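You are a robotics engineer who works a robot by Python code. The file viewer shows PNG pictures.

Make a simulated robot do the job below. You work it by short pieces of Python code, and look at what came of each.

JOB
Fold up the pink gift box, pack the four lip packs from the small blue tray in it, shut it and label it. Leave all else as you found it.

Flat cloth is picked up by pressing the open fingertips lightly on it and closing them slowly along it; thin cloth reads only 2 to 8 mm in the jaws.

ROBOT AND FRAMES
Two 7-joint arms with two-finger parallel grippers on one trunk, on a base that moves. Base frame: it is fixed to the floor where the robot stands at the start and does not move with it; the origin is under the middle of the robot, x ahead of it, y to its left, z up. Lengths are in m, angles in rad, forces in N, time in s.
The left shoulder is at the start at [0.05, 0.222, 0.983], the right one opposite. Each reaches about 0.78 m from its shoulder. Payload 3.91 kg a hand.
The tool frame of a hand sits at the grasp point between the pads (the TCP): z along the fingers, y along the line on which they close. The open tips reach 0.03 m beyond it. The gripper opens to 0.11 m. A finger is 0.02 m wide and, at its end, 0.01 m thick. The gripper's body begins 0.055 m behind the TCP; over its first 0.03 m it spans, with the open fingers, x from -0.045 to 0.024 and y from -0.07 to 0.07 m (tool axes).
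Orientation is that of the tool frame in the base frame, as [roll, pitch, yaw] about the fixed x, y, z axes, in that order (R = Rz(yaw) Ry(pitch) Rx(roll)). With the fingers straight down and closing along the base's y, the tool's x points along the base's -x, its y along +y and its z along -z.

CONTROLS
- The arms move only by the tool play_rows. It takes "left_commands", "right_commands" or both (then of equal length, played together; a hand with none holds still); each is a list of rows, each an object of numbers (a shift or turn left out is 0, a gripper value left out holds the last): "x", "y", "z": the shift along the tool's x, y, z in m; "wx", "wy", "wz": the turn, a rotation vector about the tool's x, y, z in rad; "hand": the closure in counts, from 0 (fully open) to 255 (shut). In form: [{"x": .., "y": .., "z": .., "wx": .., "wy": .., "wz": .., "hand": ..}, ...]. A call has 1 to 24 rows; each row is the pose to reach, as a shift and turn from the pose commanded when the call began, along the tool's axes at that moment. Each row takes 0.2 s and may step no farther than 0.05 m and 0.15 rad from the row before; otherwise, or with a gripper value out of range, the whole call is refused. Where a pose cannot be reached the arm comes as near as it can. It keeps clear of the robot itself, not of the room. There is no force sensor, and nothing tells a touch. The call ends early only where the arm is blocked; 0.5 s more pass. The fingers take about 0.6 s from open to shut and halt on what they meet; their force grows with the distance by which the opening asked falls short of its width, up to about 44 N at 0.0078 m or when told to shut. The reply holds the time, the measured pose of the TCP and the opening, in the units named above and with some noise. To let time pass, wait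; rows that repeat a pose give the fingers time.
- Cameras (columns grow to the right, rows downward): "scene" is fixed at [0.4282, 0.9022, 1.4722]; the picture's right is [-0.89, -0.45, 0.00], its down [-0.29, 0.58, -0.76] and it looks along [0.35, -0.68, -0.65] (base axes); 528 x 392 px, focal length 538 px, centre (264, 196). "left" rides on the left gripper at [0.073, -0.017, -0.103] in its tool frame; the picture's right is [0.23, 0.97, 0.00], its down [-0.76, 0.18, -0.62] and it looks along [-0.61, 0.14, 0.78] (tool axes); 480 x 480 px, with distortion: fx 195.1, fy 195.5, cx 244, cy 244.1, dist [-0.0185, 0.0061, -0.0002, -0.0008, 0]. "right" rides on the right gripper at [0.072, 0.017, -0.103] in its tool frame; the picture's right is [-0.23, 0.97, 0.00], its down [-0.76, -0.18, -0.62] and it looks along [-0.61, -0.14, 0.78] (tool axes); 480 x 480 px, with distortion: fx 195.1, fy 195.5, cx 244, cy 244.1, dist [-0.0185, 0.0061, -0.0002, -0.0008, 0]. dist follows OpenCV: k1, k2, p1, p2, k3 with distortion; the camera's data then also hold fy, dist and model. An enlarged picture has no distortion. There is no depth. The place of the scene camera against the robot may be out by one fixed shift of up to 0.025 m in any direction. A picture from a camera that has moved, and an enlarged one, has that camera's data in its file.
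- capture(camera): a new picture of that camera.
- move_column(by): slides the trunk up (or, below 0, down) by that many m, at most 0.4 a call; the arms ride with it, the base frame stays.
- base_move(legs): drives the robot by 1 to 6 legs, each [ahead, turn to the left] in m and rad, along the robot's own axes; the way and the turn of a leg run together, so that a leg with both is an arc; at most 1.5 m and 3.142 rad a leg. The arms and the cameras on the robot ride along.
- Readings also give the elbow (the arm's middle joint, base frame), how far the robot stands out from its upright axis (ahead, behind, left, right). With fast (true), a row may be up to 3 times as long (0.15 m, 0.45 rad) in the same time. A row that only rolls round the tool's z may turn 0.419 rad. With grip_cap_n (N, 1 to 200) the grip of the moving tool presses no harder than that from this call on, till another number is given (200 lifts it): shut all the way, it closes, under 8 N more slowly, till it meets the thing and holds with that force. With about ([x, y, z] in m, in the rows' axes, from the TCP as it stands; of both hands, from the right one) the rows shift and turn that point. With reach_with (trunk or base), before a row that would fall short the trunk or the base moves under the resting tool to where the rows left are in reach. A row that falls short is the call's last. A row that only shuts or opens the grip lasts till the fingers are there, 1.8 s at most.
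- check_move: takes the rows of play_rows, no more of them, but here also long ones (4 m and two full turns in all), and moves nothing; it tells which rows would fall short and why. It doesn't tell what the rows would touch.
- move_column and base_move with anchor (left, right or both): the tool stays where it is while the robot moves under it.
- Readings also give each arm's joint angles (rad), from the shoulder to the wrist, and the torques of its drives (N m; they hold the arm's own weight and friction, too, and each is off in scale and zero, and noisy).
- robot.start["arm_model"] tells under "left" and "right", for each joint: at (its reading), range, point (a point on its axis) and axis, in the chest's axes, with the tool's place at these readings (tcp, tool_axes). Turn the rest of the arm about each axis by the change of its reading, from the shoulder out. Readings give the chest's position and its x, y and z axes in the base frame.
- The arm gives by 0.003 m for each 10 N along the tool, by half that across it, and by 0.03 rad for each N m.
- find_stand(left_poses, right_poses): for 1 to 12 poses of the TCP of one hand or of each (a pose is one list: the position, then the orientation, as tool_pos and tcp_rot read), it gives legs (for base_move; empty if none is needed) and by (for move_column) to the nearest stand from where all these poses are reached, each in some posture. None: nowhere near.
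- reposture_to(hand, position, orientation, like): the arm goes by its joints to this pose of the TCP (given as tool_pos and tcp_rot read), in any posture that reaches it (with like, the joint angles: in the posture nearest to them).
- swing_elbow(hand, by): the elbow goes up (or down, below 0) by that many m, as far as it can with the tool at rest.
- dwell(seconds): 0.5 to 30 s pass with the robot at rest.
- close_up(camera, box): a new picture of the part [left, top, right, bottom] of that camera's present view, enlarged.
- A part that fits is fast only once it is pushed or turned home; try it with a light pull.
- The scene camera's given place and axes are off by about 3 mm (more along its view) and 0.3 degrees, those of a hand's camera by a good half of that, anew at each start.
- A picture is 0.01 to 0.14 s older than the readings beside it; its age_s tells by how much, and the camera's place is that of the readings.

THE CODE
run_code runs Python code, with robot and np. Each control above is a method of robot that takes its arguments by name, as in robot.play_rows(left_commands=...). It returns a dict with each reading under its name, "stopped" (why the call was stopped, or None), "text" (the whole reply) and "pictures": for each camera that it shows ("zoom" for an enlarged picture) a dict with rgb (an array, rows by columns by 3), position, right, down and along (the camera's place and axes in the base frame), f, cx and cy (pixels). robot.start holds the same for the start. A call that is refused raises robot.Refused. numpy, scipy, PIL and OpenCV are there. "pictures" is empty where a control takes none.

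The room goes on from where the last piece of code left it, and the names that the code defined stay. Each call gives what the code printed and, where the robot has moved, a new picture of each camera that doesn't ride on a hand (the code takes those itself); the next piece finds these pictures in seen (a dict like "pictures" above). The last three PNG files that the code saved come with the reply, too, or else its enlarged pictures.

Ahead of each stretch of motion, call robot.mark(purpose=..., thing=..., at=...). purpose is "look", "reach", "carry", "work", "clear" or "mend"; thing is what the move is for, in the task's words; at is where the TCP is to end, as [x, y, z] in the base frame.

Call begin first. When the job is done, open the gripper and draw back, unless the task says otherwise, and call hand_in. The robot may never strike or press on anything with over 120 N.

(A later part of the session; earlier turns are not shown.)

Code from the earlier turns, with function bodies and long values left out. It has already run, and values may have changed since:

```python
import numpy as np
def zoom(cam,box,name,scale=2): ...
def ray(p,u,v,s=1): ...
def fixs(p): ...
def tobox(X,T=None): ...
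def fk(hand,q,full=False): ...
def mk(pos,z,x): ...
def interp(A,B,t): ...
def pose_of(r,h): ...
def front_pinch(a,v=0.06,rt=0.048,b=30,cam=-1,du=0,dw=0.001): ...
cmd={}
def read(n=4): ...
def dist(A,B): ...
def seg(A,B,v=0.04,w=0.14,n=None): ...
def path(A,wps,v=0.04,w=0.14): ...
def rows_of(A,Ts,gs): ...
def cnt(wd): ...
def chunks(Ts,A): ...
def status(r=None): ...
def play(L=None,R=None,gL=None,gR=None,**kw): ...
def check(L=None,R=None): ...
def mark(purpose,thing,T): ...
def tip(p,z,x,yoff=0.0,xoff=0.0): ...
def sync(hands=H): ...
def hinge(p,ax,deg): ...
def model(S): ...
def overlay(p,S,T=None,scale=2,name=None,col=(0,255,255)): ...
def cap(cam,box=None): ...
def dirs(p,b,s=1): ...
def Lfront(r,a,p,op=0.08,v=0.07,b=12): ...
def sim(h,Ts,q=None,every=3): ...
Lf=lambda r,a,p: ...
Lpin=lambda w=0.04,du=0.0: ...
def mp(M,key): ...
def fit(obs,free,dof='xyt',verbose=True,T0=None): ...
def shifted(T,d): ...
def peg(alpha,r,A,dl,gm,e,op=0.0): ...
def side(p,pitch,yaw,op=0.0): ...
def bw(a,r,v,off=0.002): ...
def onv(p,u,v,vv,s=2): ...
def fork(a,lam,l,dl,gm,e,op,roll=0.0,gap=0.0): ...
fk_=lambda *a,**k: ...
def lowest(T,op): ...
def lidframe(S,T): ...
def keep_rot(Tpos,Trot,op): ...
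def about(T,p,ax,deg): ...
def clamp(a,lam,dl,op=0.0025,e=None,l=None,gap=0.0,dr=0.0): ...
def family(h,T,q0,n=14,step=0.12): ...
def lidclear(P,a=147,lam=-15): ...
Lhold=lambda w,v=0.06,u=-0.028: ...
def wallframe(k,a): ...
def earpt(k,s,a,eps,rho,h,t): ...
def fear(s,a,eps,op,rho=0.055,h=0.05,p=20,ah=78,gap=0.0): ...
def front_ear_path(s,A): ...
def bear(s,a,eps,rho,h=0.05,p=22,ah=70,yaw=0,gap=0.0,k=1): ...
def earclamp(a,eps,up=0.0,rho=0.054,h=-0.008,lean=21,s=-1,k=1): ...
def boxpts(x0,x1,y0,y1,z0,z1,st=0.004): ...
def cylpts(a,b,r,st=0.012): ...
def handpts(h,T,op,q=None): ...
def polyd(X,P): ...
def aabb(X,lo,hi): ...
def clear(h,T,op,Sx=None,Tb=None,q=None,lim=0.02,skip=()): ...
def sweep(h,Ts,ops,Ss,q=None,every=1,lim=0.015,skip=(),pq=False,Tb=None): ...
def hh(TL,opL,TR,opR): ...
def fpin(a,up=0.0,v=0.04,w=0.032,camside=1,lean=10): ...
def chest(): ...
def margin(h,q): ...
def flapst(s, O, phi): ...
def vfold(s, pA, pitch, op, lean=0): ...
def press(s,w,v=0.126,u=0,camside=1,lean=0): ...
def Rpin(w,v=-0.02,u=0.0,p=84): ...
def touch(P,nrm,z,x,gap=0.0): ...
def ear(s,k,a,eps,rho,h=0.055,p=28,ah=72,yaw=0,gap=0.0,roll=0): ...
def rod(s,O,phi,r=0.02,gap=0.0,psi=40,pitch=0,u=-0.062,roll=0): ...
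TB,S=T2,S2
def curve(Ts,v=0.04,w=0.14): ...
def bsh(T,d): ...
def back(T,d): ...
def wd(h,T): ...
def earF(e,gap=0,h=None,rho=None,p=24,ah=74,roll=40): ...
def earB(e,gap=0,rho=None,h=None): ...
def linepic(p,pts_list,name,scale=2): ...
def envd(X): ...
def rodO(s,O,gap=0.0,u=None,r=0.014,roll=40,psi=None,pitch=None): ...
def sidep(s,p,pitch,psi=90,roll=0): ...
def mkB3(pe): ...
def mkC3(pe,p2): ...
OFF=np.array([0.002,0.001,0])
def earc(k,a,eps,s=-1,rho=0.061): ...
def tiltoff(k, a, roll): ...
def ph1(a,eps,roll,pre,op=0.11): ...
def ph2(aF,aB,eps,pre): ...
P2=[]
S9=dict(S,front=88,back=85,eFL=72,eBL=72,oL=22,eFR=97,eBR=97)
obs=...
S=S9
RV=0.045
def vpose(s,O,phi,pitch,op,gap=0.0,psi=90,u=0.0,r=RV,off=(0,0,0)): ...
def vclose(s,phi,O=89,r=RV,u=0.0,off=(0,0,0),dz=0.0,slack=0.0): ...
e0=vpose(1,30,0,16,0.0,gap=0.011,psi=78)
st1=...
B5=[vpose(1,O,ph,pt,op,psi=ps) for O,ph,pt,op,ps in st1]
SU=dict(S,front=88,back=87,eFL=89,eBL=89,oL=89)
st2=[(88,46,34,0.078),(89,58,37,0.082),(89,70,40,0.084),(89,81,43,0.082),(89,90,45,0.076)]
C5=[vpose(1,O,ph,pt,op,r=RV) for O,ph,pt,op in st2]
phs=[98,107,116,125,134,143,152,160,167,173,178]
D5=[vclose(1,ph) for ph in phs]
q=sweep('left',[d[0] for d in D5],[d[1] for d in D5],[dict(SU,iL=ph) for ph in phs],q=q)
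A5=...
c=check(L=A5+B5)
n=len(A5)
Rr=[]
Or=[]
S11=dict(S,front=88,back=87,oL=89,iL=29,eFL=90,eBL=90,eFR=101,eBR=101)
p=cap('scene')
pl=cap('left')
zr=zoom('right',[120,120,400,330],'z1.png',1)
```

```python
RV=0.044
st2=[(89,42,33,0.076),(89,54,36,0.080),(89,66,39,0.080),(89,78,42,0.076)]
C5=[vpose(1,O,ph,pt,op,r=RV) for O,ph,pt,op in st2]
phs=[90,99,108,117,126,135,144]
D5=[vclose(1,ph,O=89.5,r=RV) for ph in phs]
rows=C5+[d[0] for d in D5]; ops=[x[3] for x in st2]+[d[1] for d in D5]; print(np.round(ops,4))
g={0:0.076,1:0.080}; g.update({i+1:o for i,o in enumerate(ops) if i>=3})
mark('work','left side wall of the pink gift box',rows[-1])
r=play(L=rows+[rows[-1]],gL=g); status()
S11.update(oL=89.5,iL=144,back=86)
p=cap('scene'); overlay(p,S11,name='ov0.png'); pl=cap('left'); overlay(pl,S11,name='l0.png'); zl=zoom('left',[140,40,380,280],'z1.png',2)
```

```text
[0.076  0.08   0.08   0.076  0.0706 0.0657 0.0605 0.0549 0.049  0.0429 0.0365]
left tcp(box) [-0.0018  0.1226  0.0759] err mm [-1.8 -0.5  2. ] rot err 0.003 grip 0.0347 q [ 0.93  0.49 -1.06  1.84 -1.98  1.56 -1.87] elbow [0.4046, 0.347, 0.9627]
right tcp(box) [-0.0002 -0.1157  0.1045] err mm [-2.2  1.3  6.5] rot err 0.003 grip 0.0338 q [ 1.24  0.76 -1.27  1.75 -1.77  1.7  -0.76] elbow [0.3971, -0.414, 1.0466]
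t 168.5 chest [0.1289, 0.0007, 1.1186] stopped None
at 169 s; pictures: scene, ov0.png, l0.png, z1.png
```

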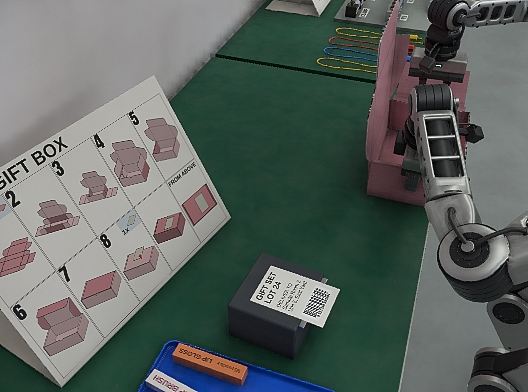

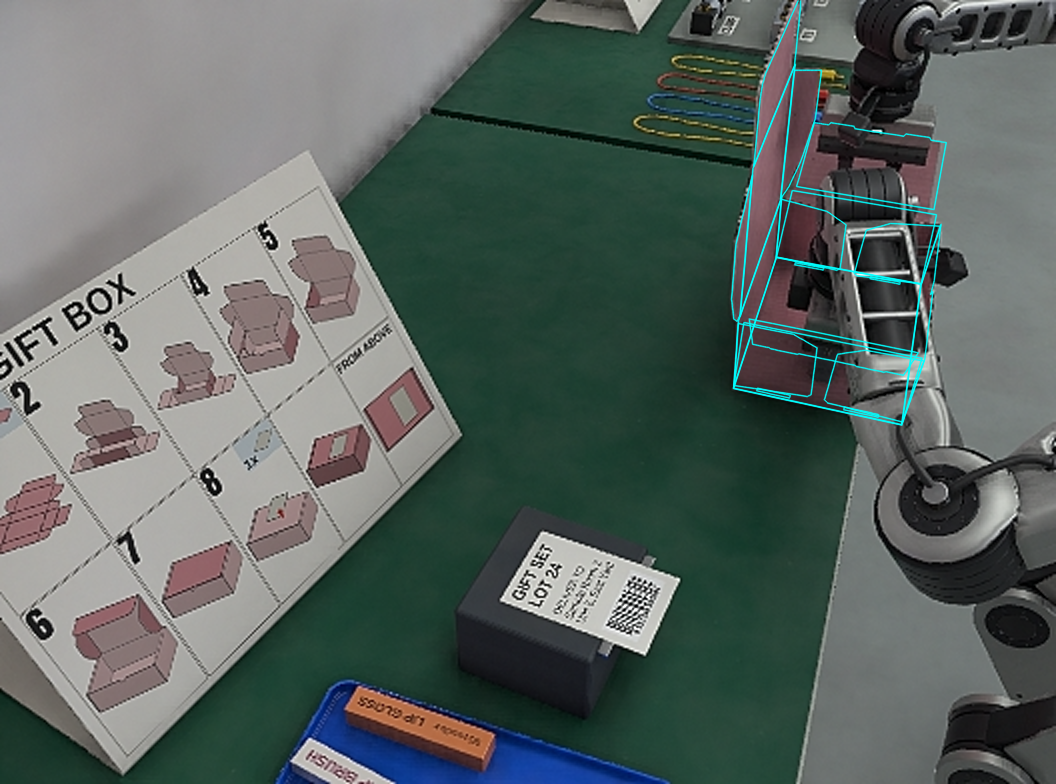

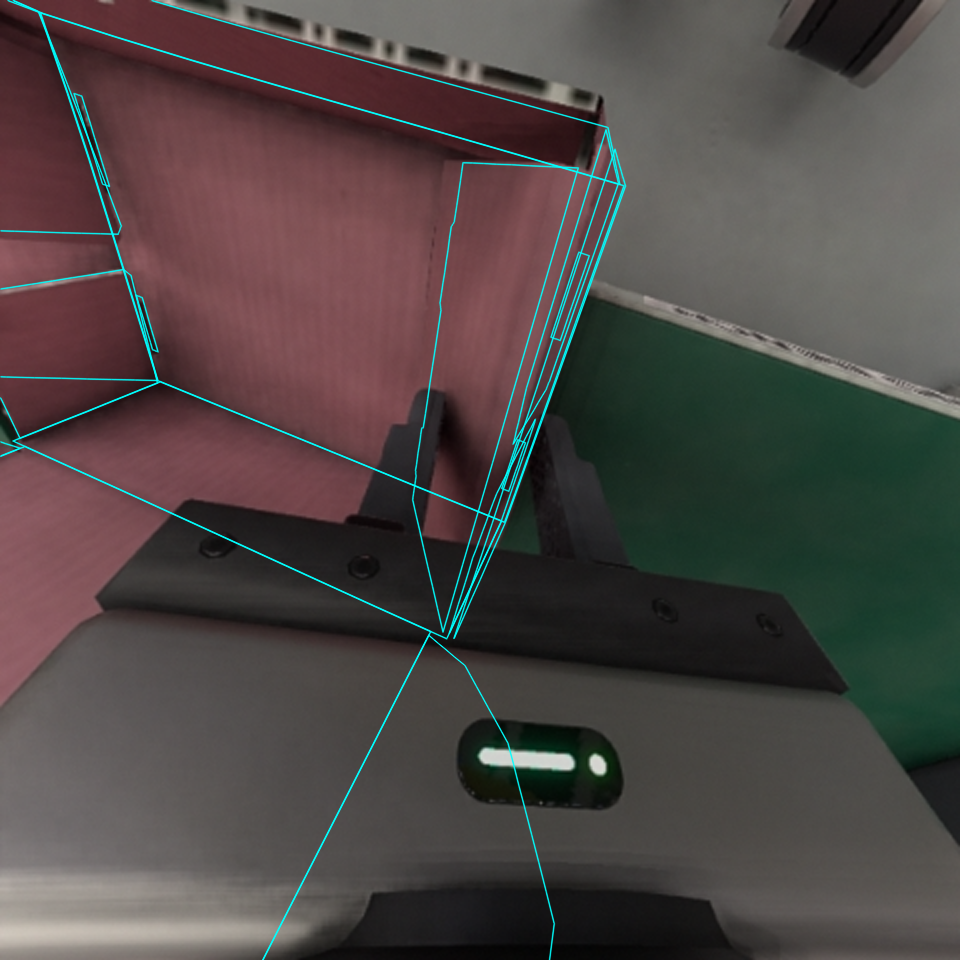

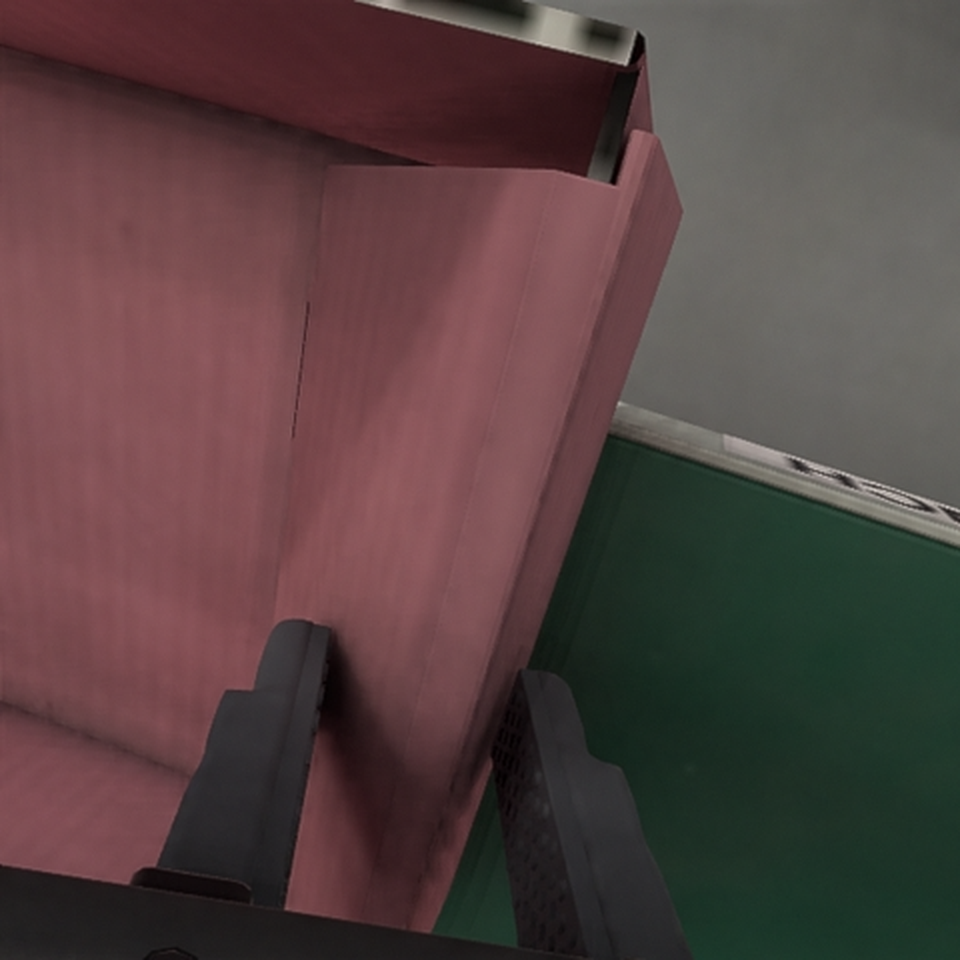

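```python
phs=[152,160,167,173,178]
D6=[vclose(1,ph,O=90,r=RV) for ph in phs]
rows=[d[0] for d in D6]+[vclose(1,180,O=90,r=RV)[0]]; ops=[0.0305,0.0245,0.019,0.0145,0.0105,0.007]
r=play(L=rows+[rows[-1]],gL={i+1:o for i,o in enumerate(ops)}); status(); print(r['text'][:300])
S11.update(oL=90,iL=180,front=86)
pl=cap('left'); overlay(pl,S11,name='l0.png'); zl=zoom('left',[190,50,350,210],'z1.png',2); zs=zoom('scene',[350,130,480,226],'z2.png',2)
```

```text
left tcp(box) [-0.0012  0.1229  0.0729] err mm [-1.2 -2.9  3.2] rot err 0.031 grip 0.018 q [ 1.08  0.36 -1.21  1.73 -2.    1.76 -1.77] elbow [0.4342, 0.3076, 0.9884]
right tcp(box) [-0.0002 -0.1158  0.1045] err mm [-2.2  1.2  6.5] rot err 0.004 grip 0.034 q [ 1.24  0.76 -1.27  1.75 -1.77  1.7  -0.76] elbow [0.3971, -0.414, 1.0466]
t 170.1 chest [0.1289, 0.0002, 1.1187] stopped None
time_s: 170.1
left_tool_pos: [0.5431, 0.0425, 0.8559]
left_tcp_rot: [-3.111, -0.002, -3.008]
left_grip_width: 0.018
left_joint angles: [1.075, 0.358, -1.213, 1.73, -2.004, 1.763, -1.77]
left_joint torques: [7.84, 4.24, 2.66, 1.36, -0.27, 2.03, -0.05]
left_elbow: [0.4342, 0.3076, 0.9884]
right_tool_p
at 170 s; pictures: scene, l0.png, z1.png, z2.png
```

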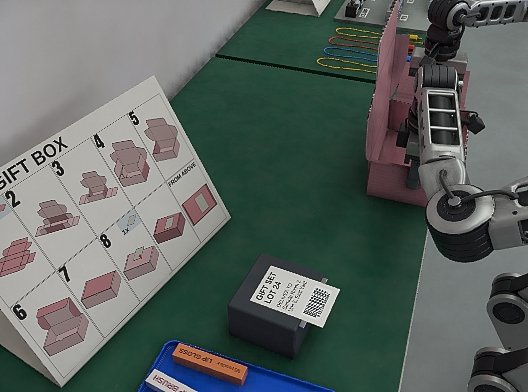

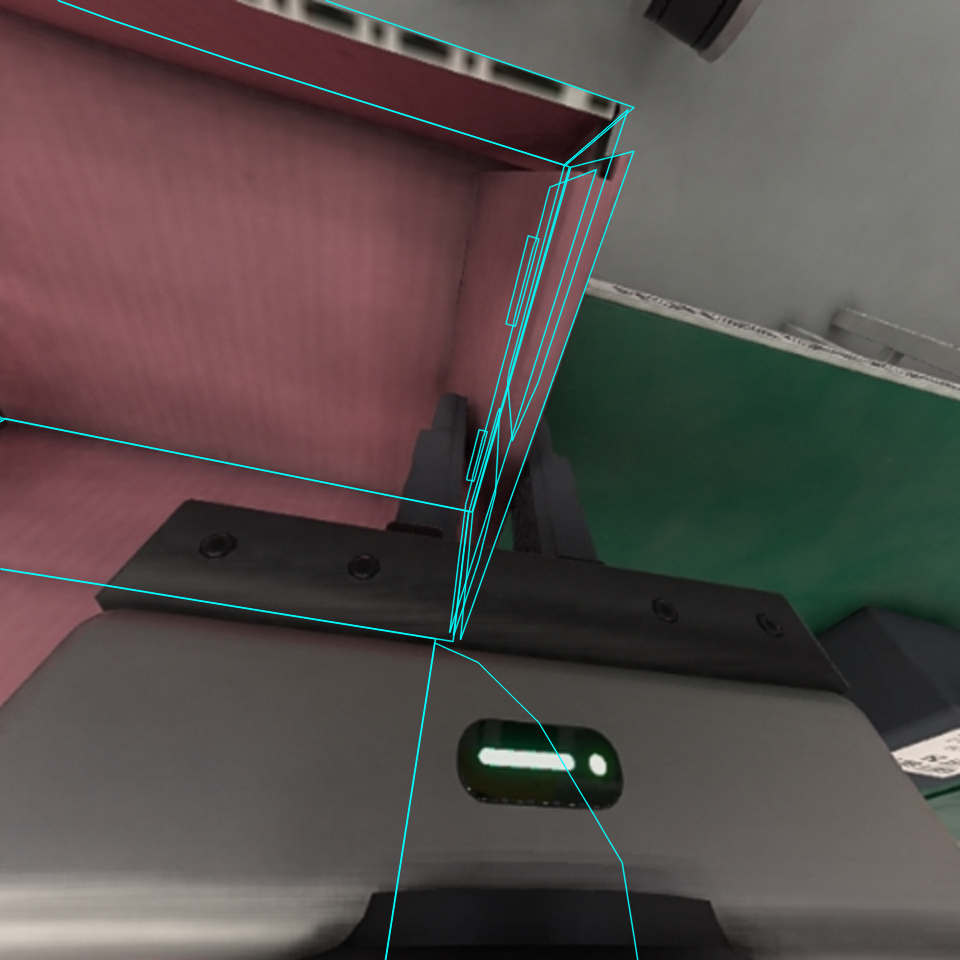

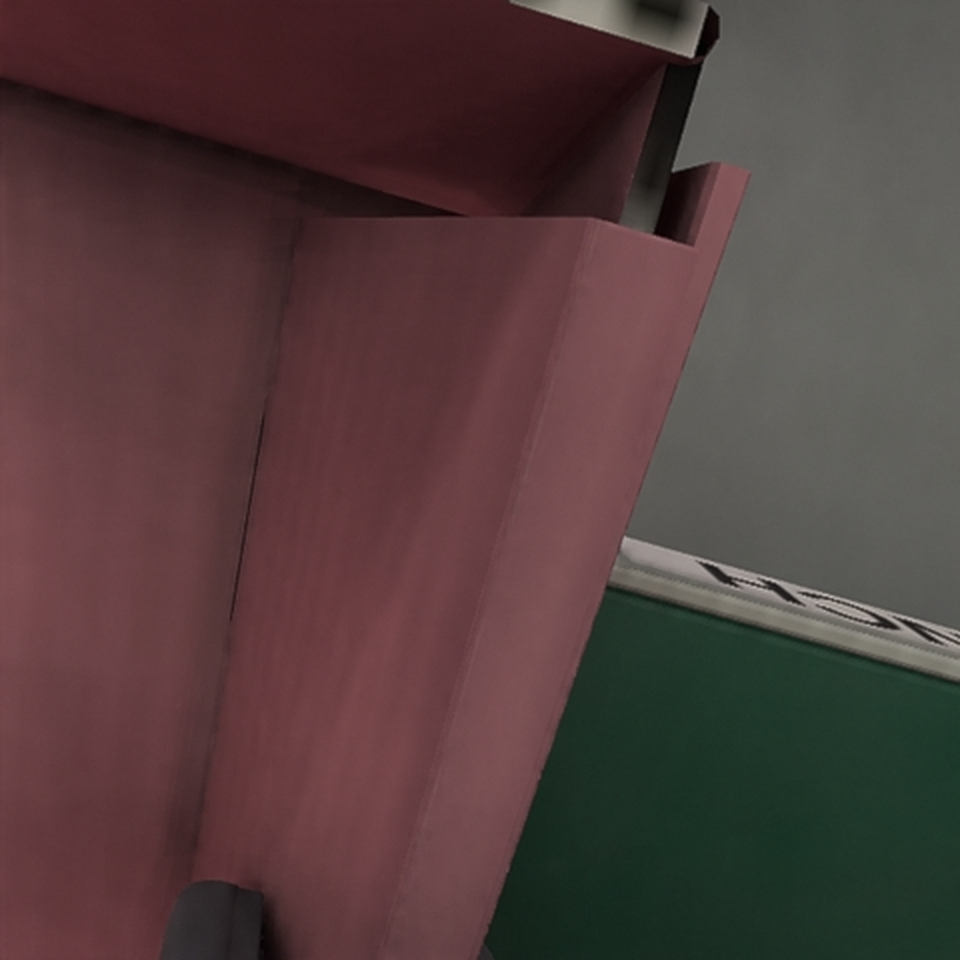

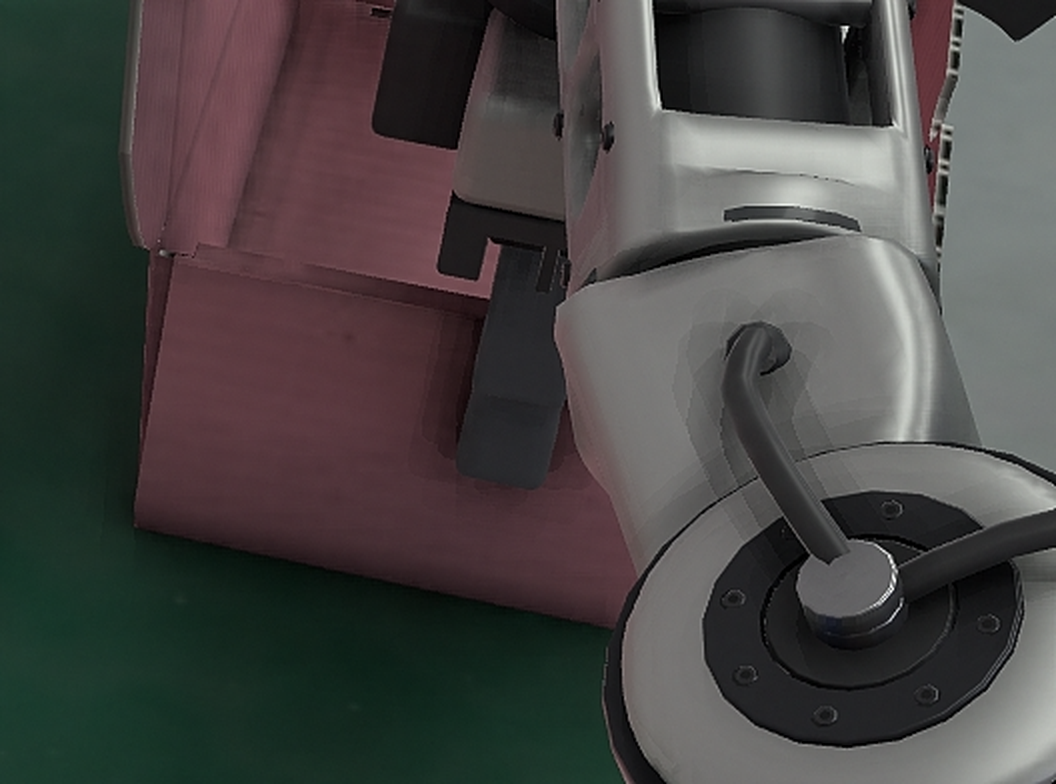

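```python
zs=fixs(zs)
def vw(p,px,py,w=None,u=None,v=None):
    o,d=ray(p,px,py,2); o=tobox(o); d=d@TB[:3,:3]
    k,val=(2,w) if w is not None else ((0,u) if u is not None else (1,v))
    return np.round(o+d*(val-o[k])/d[k],4)
print('cam',np.round(tobox(zl['position']),4))
print('I bottom corner',vw(zl,300,218,w=0.003),'dark line',vw(zl,265,410,w=0.001),vw(zl,232,620,w=0.001))
print('I top outer corner',vw(zl,597,217,w=0.086),vw(zl,385,950,w=0.086))
print('strip outer end',vw(zl,697,246,w=0.086),'O top',vw(zl,720,163,w=0.084),vw(zl,750,176,w=0.084))
print('ear top',vw(zl,620,222,w=0.08),vw(zl,657,232,w=0.08))
print('scene: I top rear',vw(zs,198,244,u=0.079),'O top rear',vw(zs,172,262,u=0.083),'O foot',vw(zs,135,526,u=0.083))
za=zoom('scene',[364,152,392,173],'z1.png',2); zb=zoom('left',[262,60,322,120],'z2.png',2); zc=zoom('left',[205,95,275,165],'z3.png',2)
```

```text
cam [-0.073   0.107   0.1764]
I bottom corner [-0.0743  0.0984  0.003 ] dark line [-0.0547  0.0982  0.001 ] [-0.0291  0.0987  0.001 ]
I top outer corner [-0.0778  0.12    0.086 ] [-0.0273  0.1206  0.086 ]
strip outer end [-0.078   0.1264  0.086 ] O top [-0.082   0.1265  0.084 ] [-0.0819  0.1285  0.084 ]
ear top [-0.0783  0.1224  0.08  ] [-0.0784  0.1249  0.08  ]
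scene: I top rear [0.079  0.1173 0.0789] O top rear [0.083  0.1316 0.0825] O foot [ 0.083   0.1186 -0.0097]
at 170 s; pictures: z1.png, z2.png, z3.png
```

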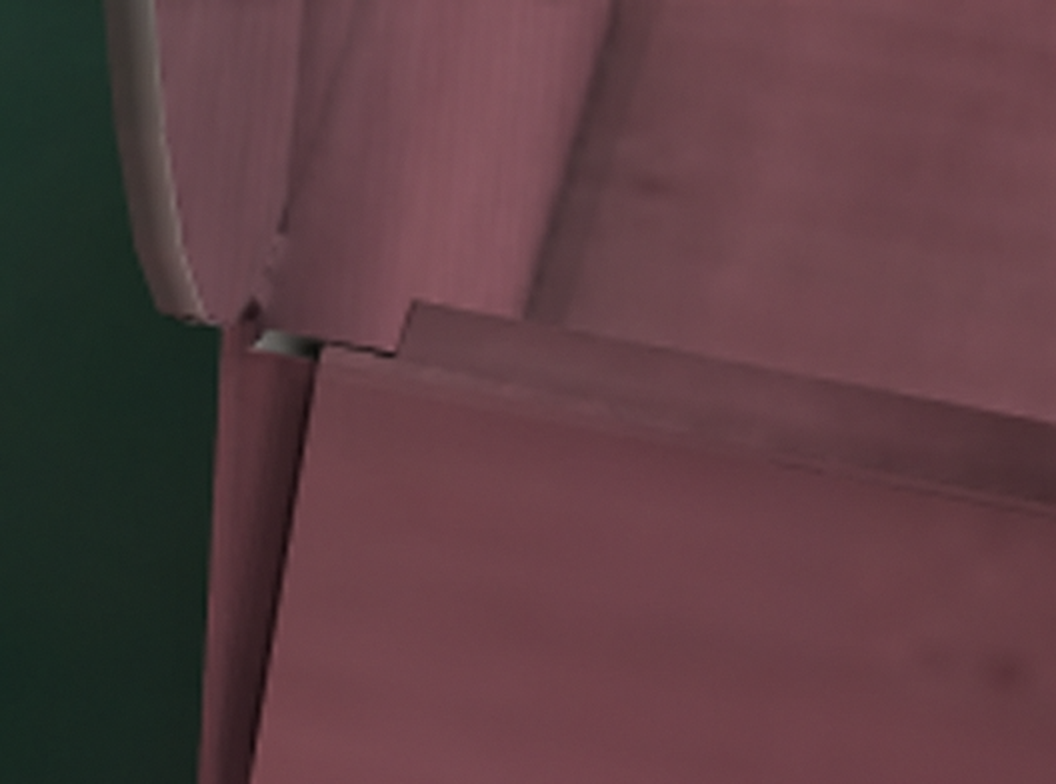

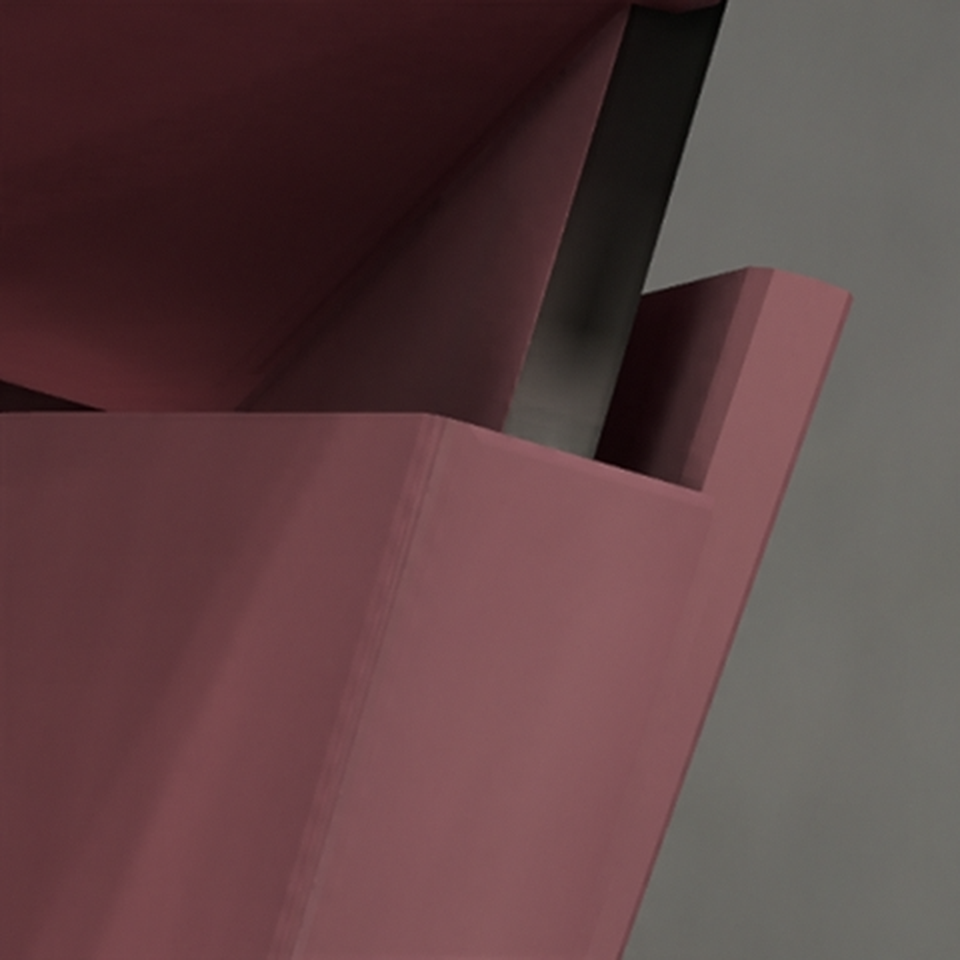

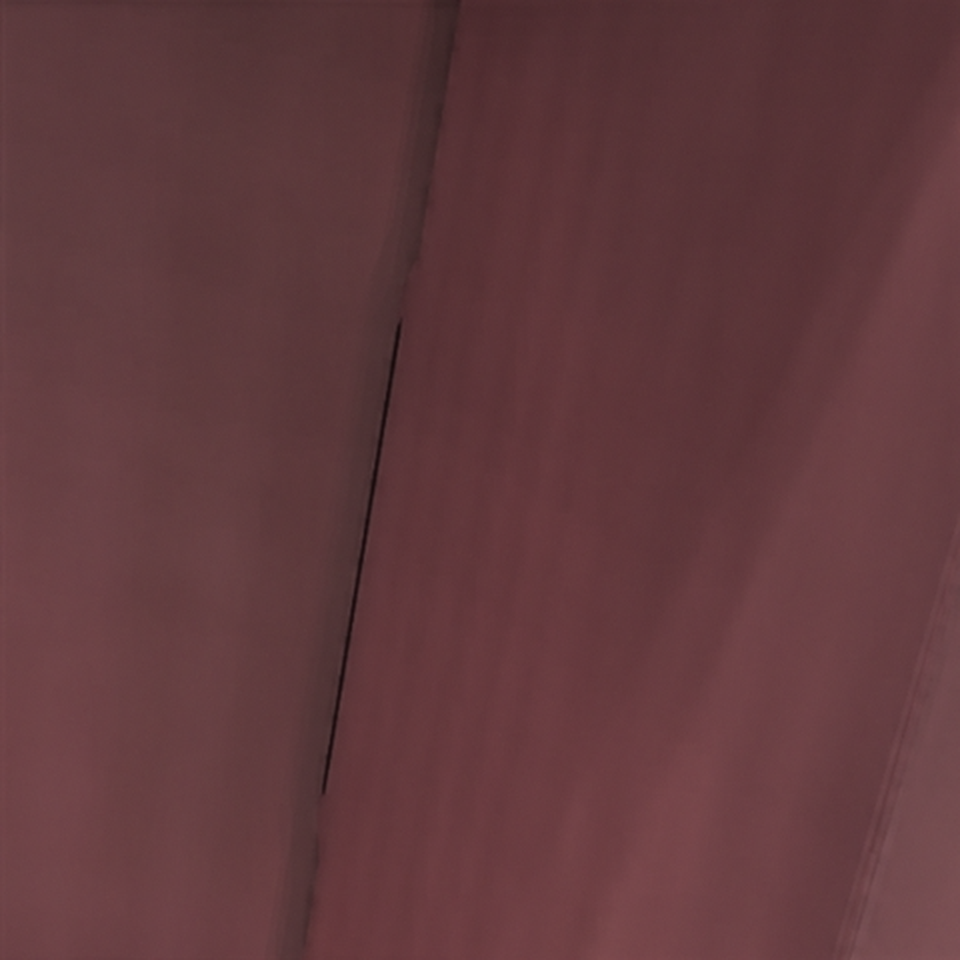

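```python
def deep(s,w,op,vo=0.1305,u=0.0,pitch=90):
    pt=np.radians(pitch); return tip([u,s*(vo-op/2),w],[0,-s*np.cos(pt),-np.sin(pt)],[-1,0,0])
opw=lambda w: 0.1305-(0.1205-(0.086-w)*np.tan(np.radians(19)))
ws=[0.042,0.042,0.036,0.027,0.018,0.012,0.011]
rows=[deep(1,w,opw(w),u=0.001) for w in ws]; g={0:opw(0.042),2:opw(0.03),3:opw(0.02),4:opw(0.011)}
mark('mend','left side wall of the pink gift box',deep(1,0.011,0.0095))
r=play(L=rows,gL=g); status()
oc=[0.030,0.025,0.020,0.015,0.010,0.005,0.001]
rows=[deep(1,0.011,max(o+0.003,0.0095),u=0.001) for o in oc]
r=play(L=rows+[rows[-1]],gL={i+1:o for i,o in enumerate(oc)}); status(); print(r['text'][-400:])
pl=cap('left'); overlay(pl,S11,name='l0.png'); zl=zoom('left',[190,30,350,190],'z1.png',2); za=zoom('scene',[364,152,392,173],'z2.png',2)
```

```text
left tcp(box) [-0.0001  0.1127  0.0432] err mm [-1.1  0.1  2.2] rot err 0.005 grip 0.0363 q [ 1.05  0.31 -1.27  1.65 -2.06  1.72 -1.78] elbow [0.4366, 0.2986, 0.9798]
right tcp(box) [ 0.     -0.1157  0.1046] err mm [-2.   1.3  6.6] rot err 0.003 grip 0.0342 q [ 1.24  0.76 -1.27  1.75 -1.77  1.7  -0.76] elbow [0.3968, -0.4119, 1.0483]
t 171.7 chest [0.1287, 0.0008, 1.1194] stopped None
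left tcp(box) [0.0004 0.1247 0.0424] err mm [-0.6 -1.1  1.4] rot err 0.004 grip 0.0086 q [ 1.05  0.35 -1.27  1.68 -2.04  1.72 -1.79] elbow [0.4312, 0.3087, 0.9795]
right tcp(box) [ 0.0011 -0.1139  0.1055] err mm [-0.8  3.   7.5] rot err 0.006 grip 0.0344 q [ 1.24  0.76 -1.27  1.75 -1.77  1.7  -0.76] elbow [0.3968, -0.4119, 1.0483]
t 173.9 chest [0.129, 0.0006, 1.1194] stopped None
.16, 1.94, 1.29, 0.03, -0.46, -0.04, 0.06]
right_elbow: [0.3968, -0.4119, 1.0483]
left joints allow a turn about the tool's z of: [1.222, -4.887]
trunk travel left (down, up): [-0.362, 0.121]
robot x, y, heading: [0.1274, -0.0, 0.002]
stands out: [0.508, 0.293, 0.371, 0.482]
chest position: [0.129, 0.0006, 1.1194]
chest axes: [[1.0, -0.0003, 0.0014], [0.0003, 1.0, -0.0005], [-0.0014, 0.0005, 1.0]]
at 174 s; pictures: scene, l0.png, z1.png, z2.png
```

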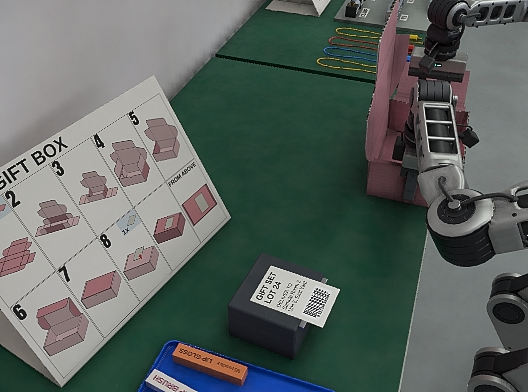

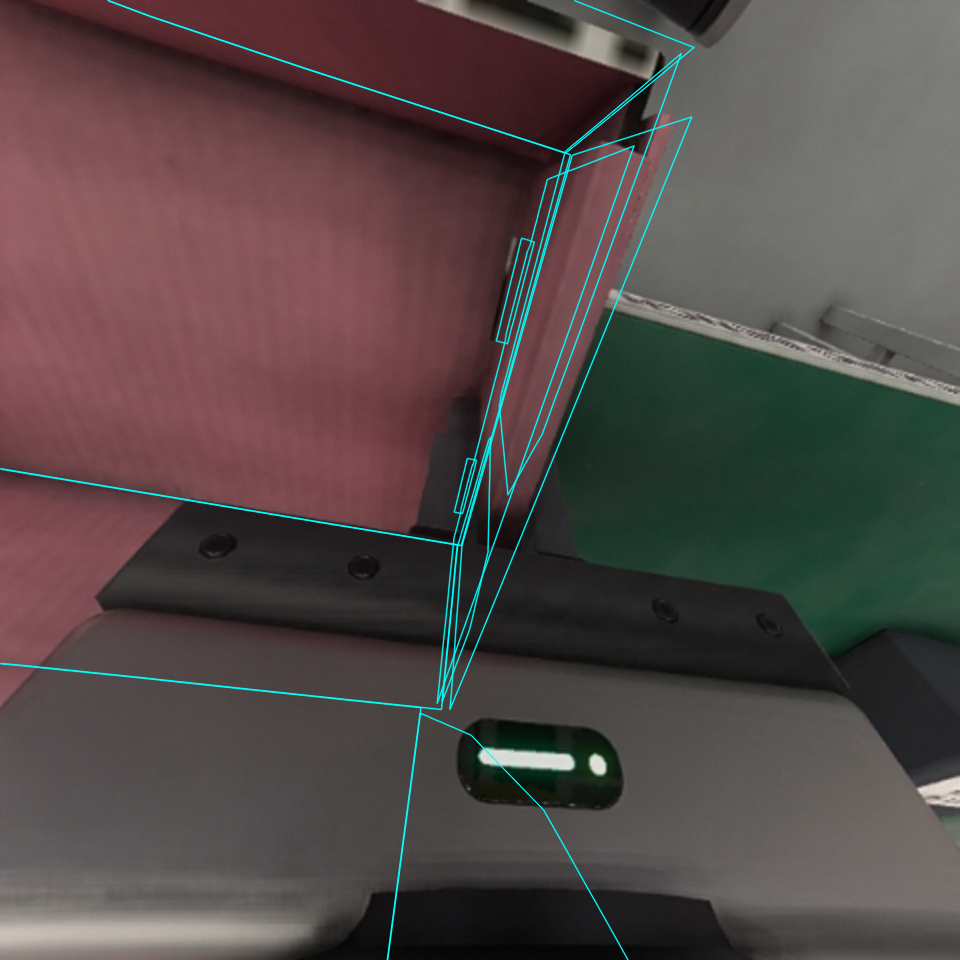

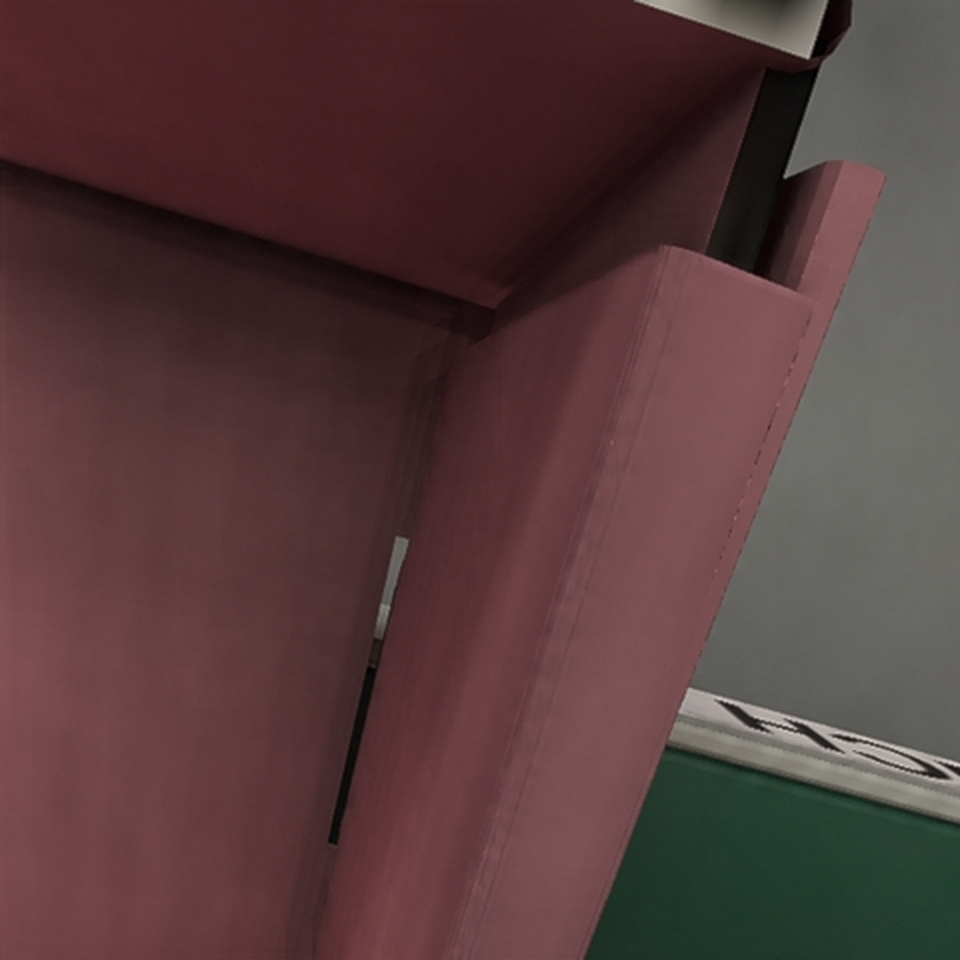

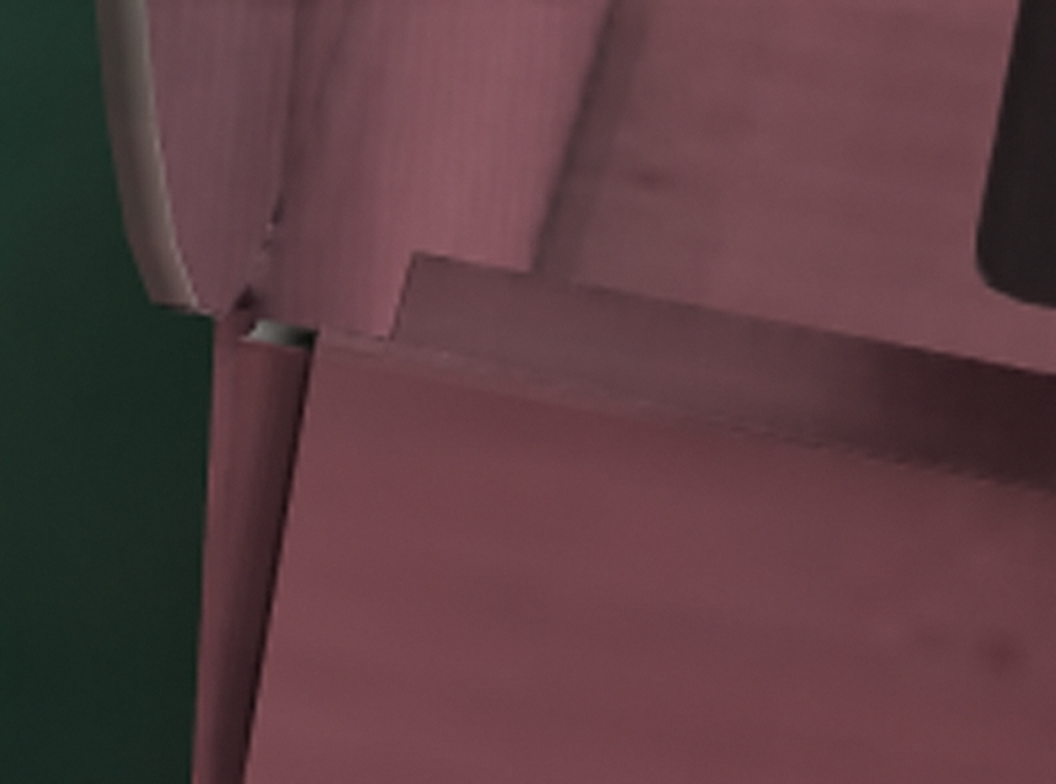

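```python
mark('work','left side wall of the pink gift box',deep(1,0.0,0.0095))
rows=[deep(1,w,0.0095,u=0.001,vo=0.1298) for w in (0.011,0.007,0.002,-0.003,-0.006)]
r=play(L=rows,gL={0:0.0082}); status(); print(r['text'][:120])
pl=cap('left'); overlay(pl,S11,name='l0.png'); zl=zoom('left',[190,30,350,190],'z1.png',2); za=zoom('scene',[364,152,392,173],'z2.png',2)
```

```text
left tcp(box) [0.0004 0.1246 0.0423] err mm [-0.6 -0.5 18.3] rot err 0.004 grip 0.0086 q [ 1.05  0.35 -1.27  1.67 -2.04  1.72 -1.8 ] elbow [0.4311, 0.3044, 0.9849]
right tcp(box) [ 0.0006 -0.114   0.1058] err mm [-1.3  3.   7.8] rot err 0.011 grip 0.0342 q [ 1.24  0.76 -1.27  1.75 -1.78  1.69 -0.76] elbow [0.4, -0.4128, 1.0513]
t 175.2 chest [0.1256, 0.0019, 1.1201] stopped None
time_s: 175.2
left_tool_pos: [0.5445, 0.0444, 0.8253]
left_tcp_rot: [-3.141, -0.002, -3.01]
left_grip_width: 0.0086
left
at 175 s; pictures: scene, l0.png, z1.png, z2.png
```

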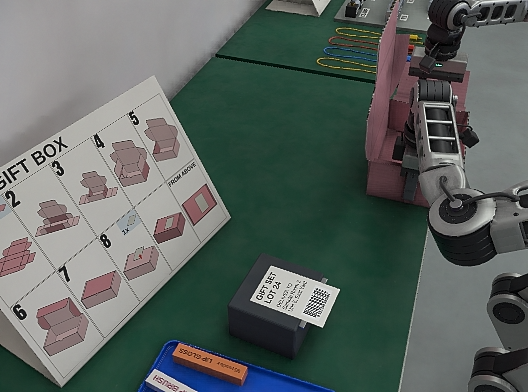

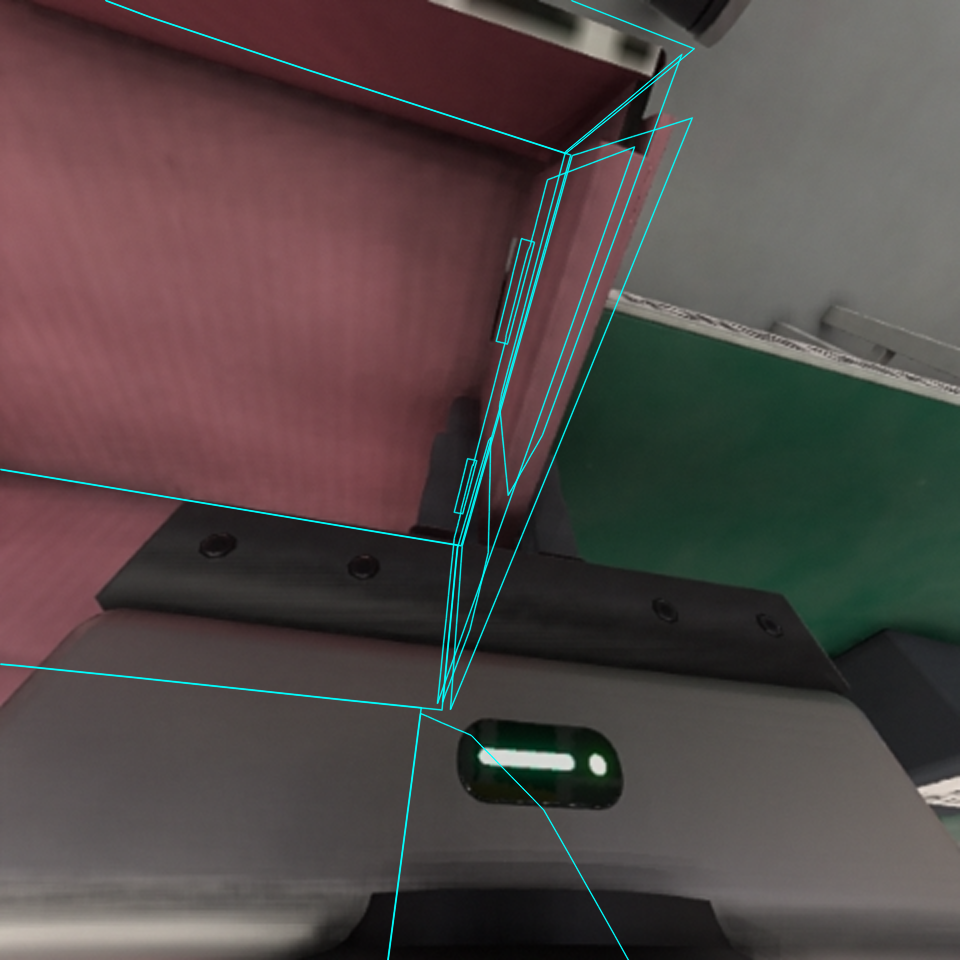

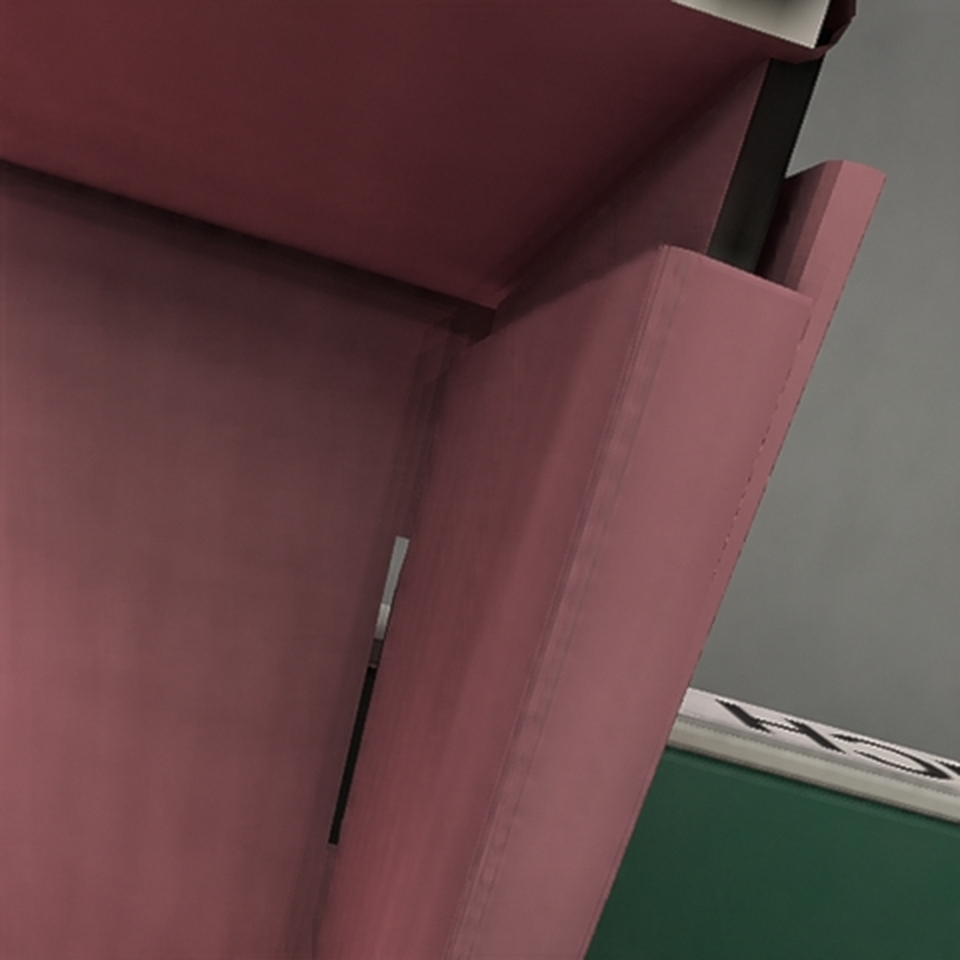

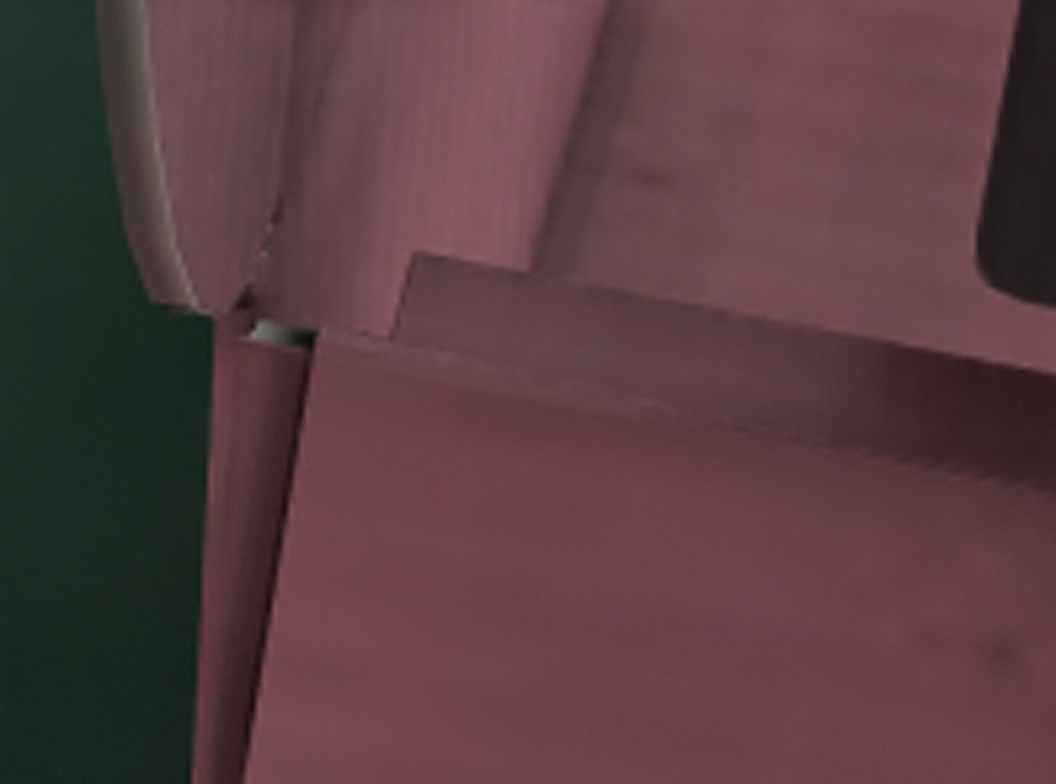

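```python
rows=[deep(1,w,0.0095,u=0.001,vo=0.1298) for w in (0.002,0.008,0.008,0.008)]
r=play(L=rows,gL={3:0.0114}); status(); print(r['text'][:120])
pl=cap('left'); overlay(pl,S11,name='l0.png'); zl=zoom('left',[190,30,350,190],'z1.png',2); za=zoom('scene',[364,152,392,173],'z2.png',2)
```

```text
left tcp(box) [0.0001 0.1244 0.0374] err mm [-0.9 -0.6 -0.6] rot err 0.003 grip 0.0118 q [ 1.04  0.35 -1.28  1.68 -2.05  1.7  -1.8 ] elbow [0.4295, 0.3097, 0.9824]
right tcp(box) [ 0.001  -0.1141  0.1056] err mm [-1.   2.8  7.6] rot err 0.006 grip 0.0344 q [ 1.24  0.76 -1.27  1.75 -1.77  1.7  -0.76] elbow [0.3999, -0.4134, 1.0488]
t 176.4 chest [0.1295, 0.0007, 1.1183] stopped None
time_s: 176.4
left_tool_pos: [0.5442, 0.0442, 0.8204]
left_tcp_rot: [-3.141, -0.001, -3.016]
left_grip_width: 0.0118
lef
at 176 s; pictures: scene, l0.png, z1.png, z2.png
```

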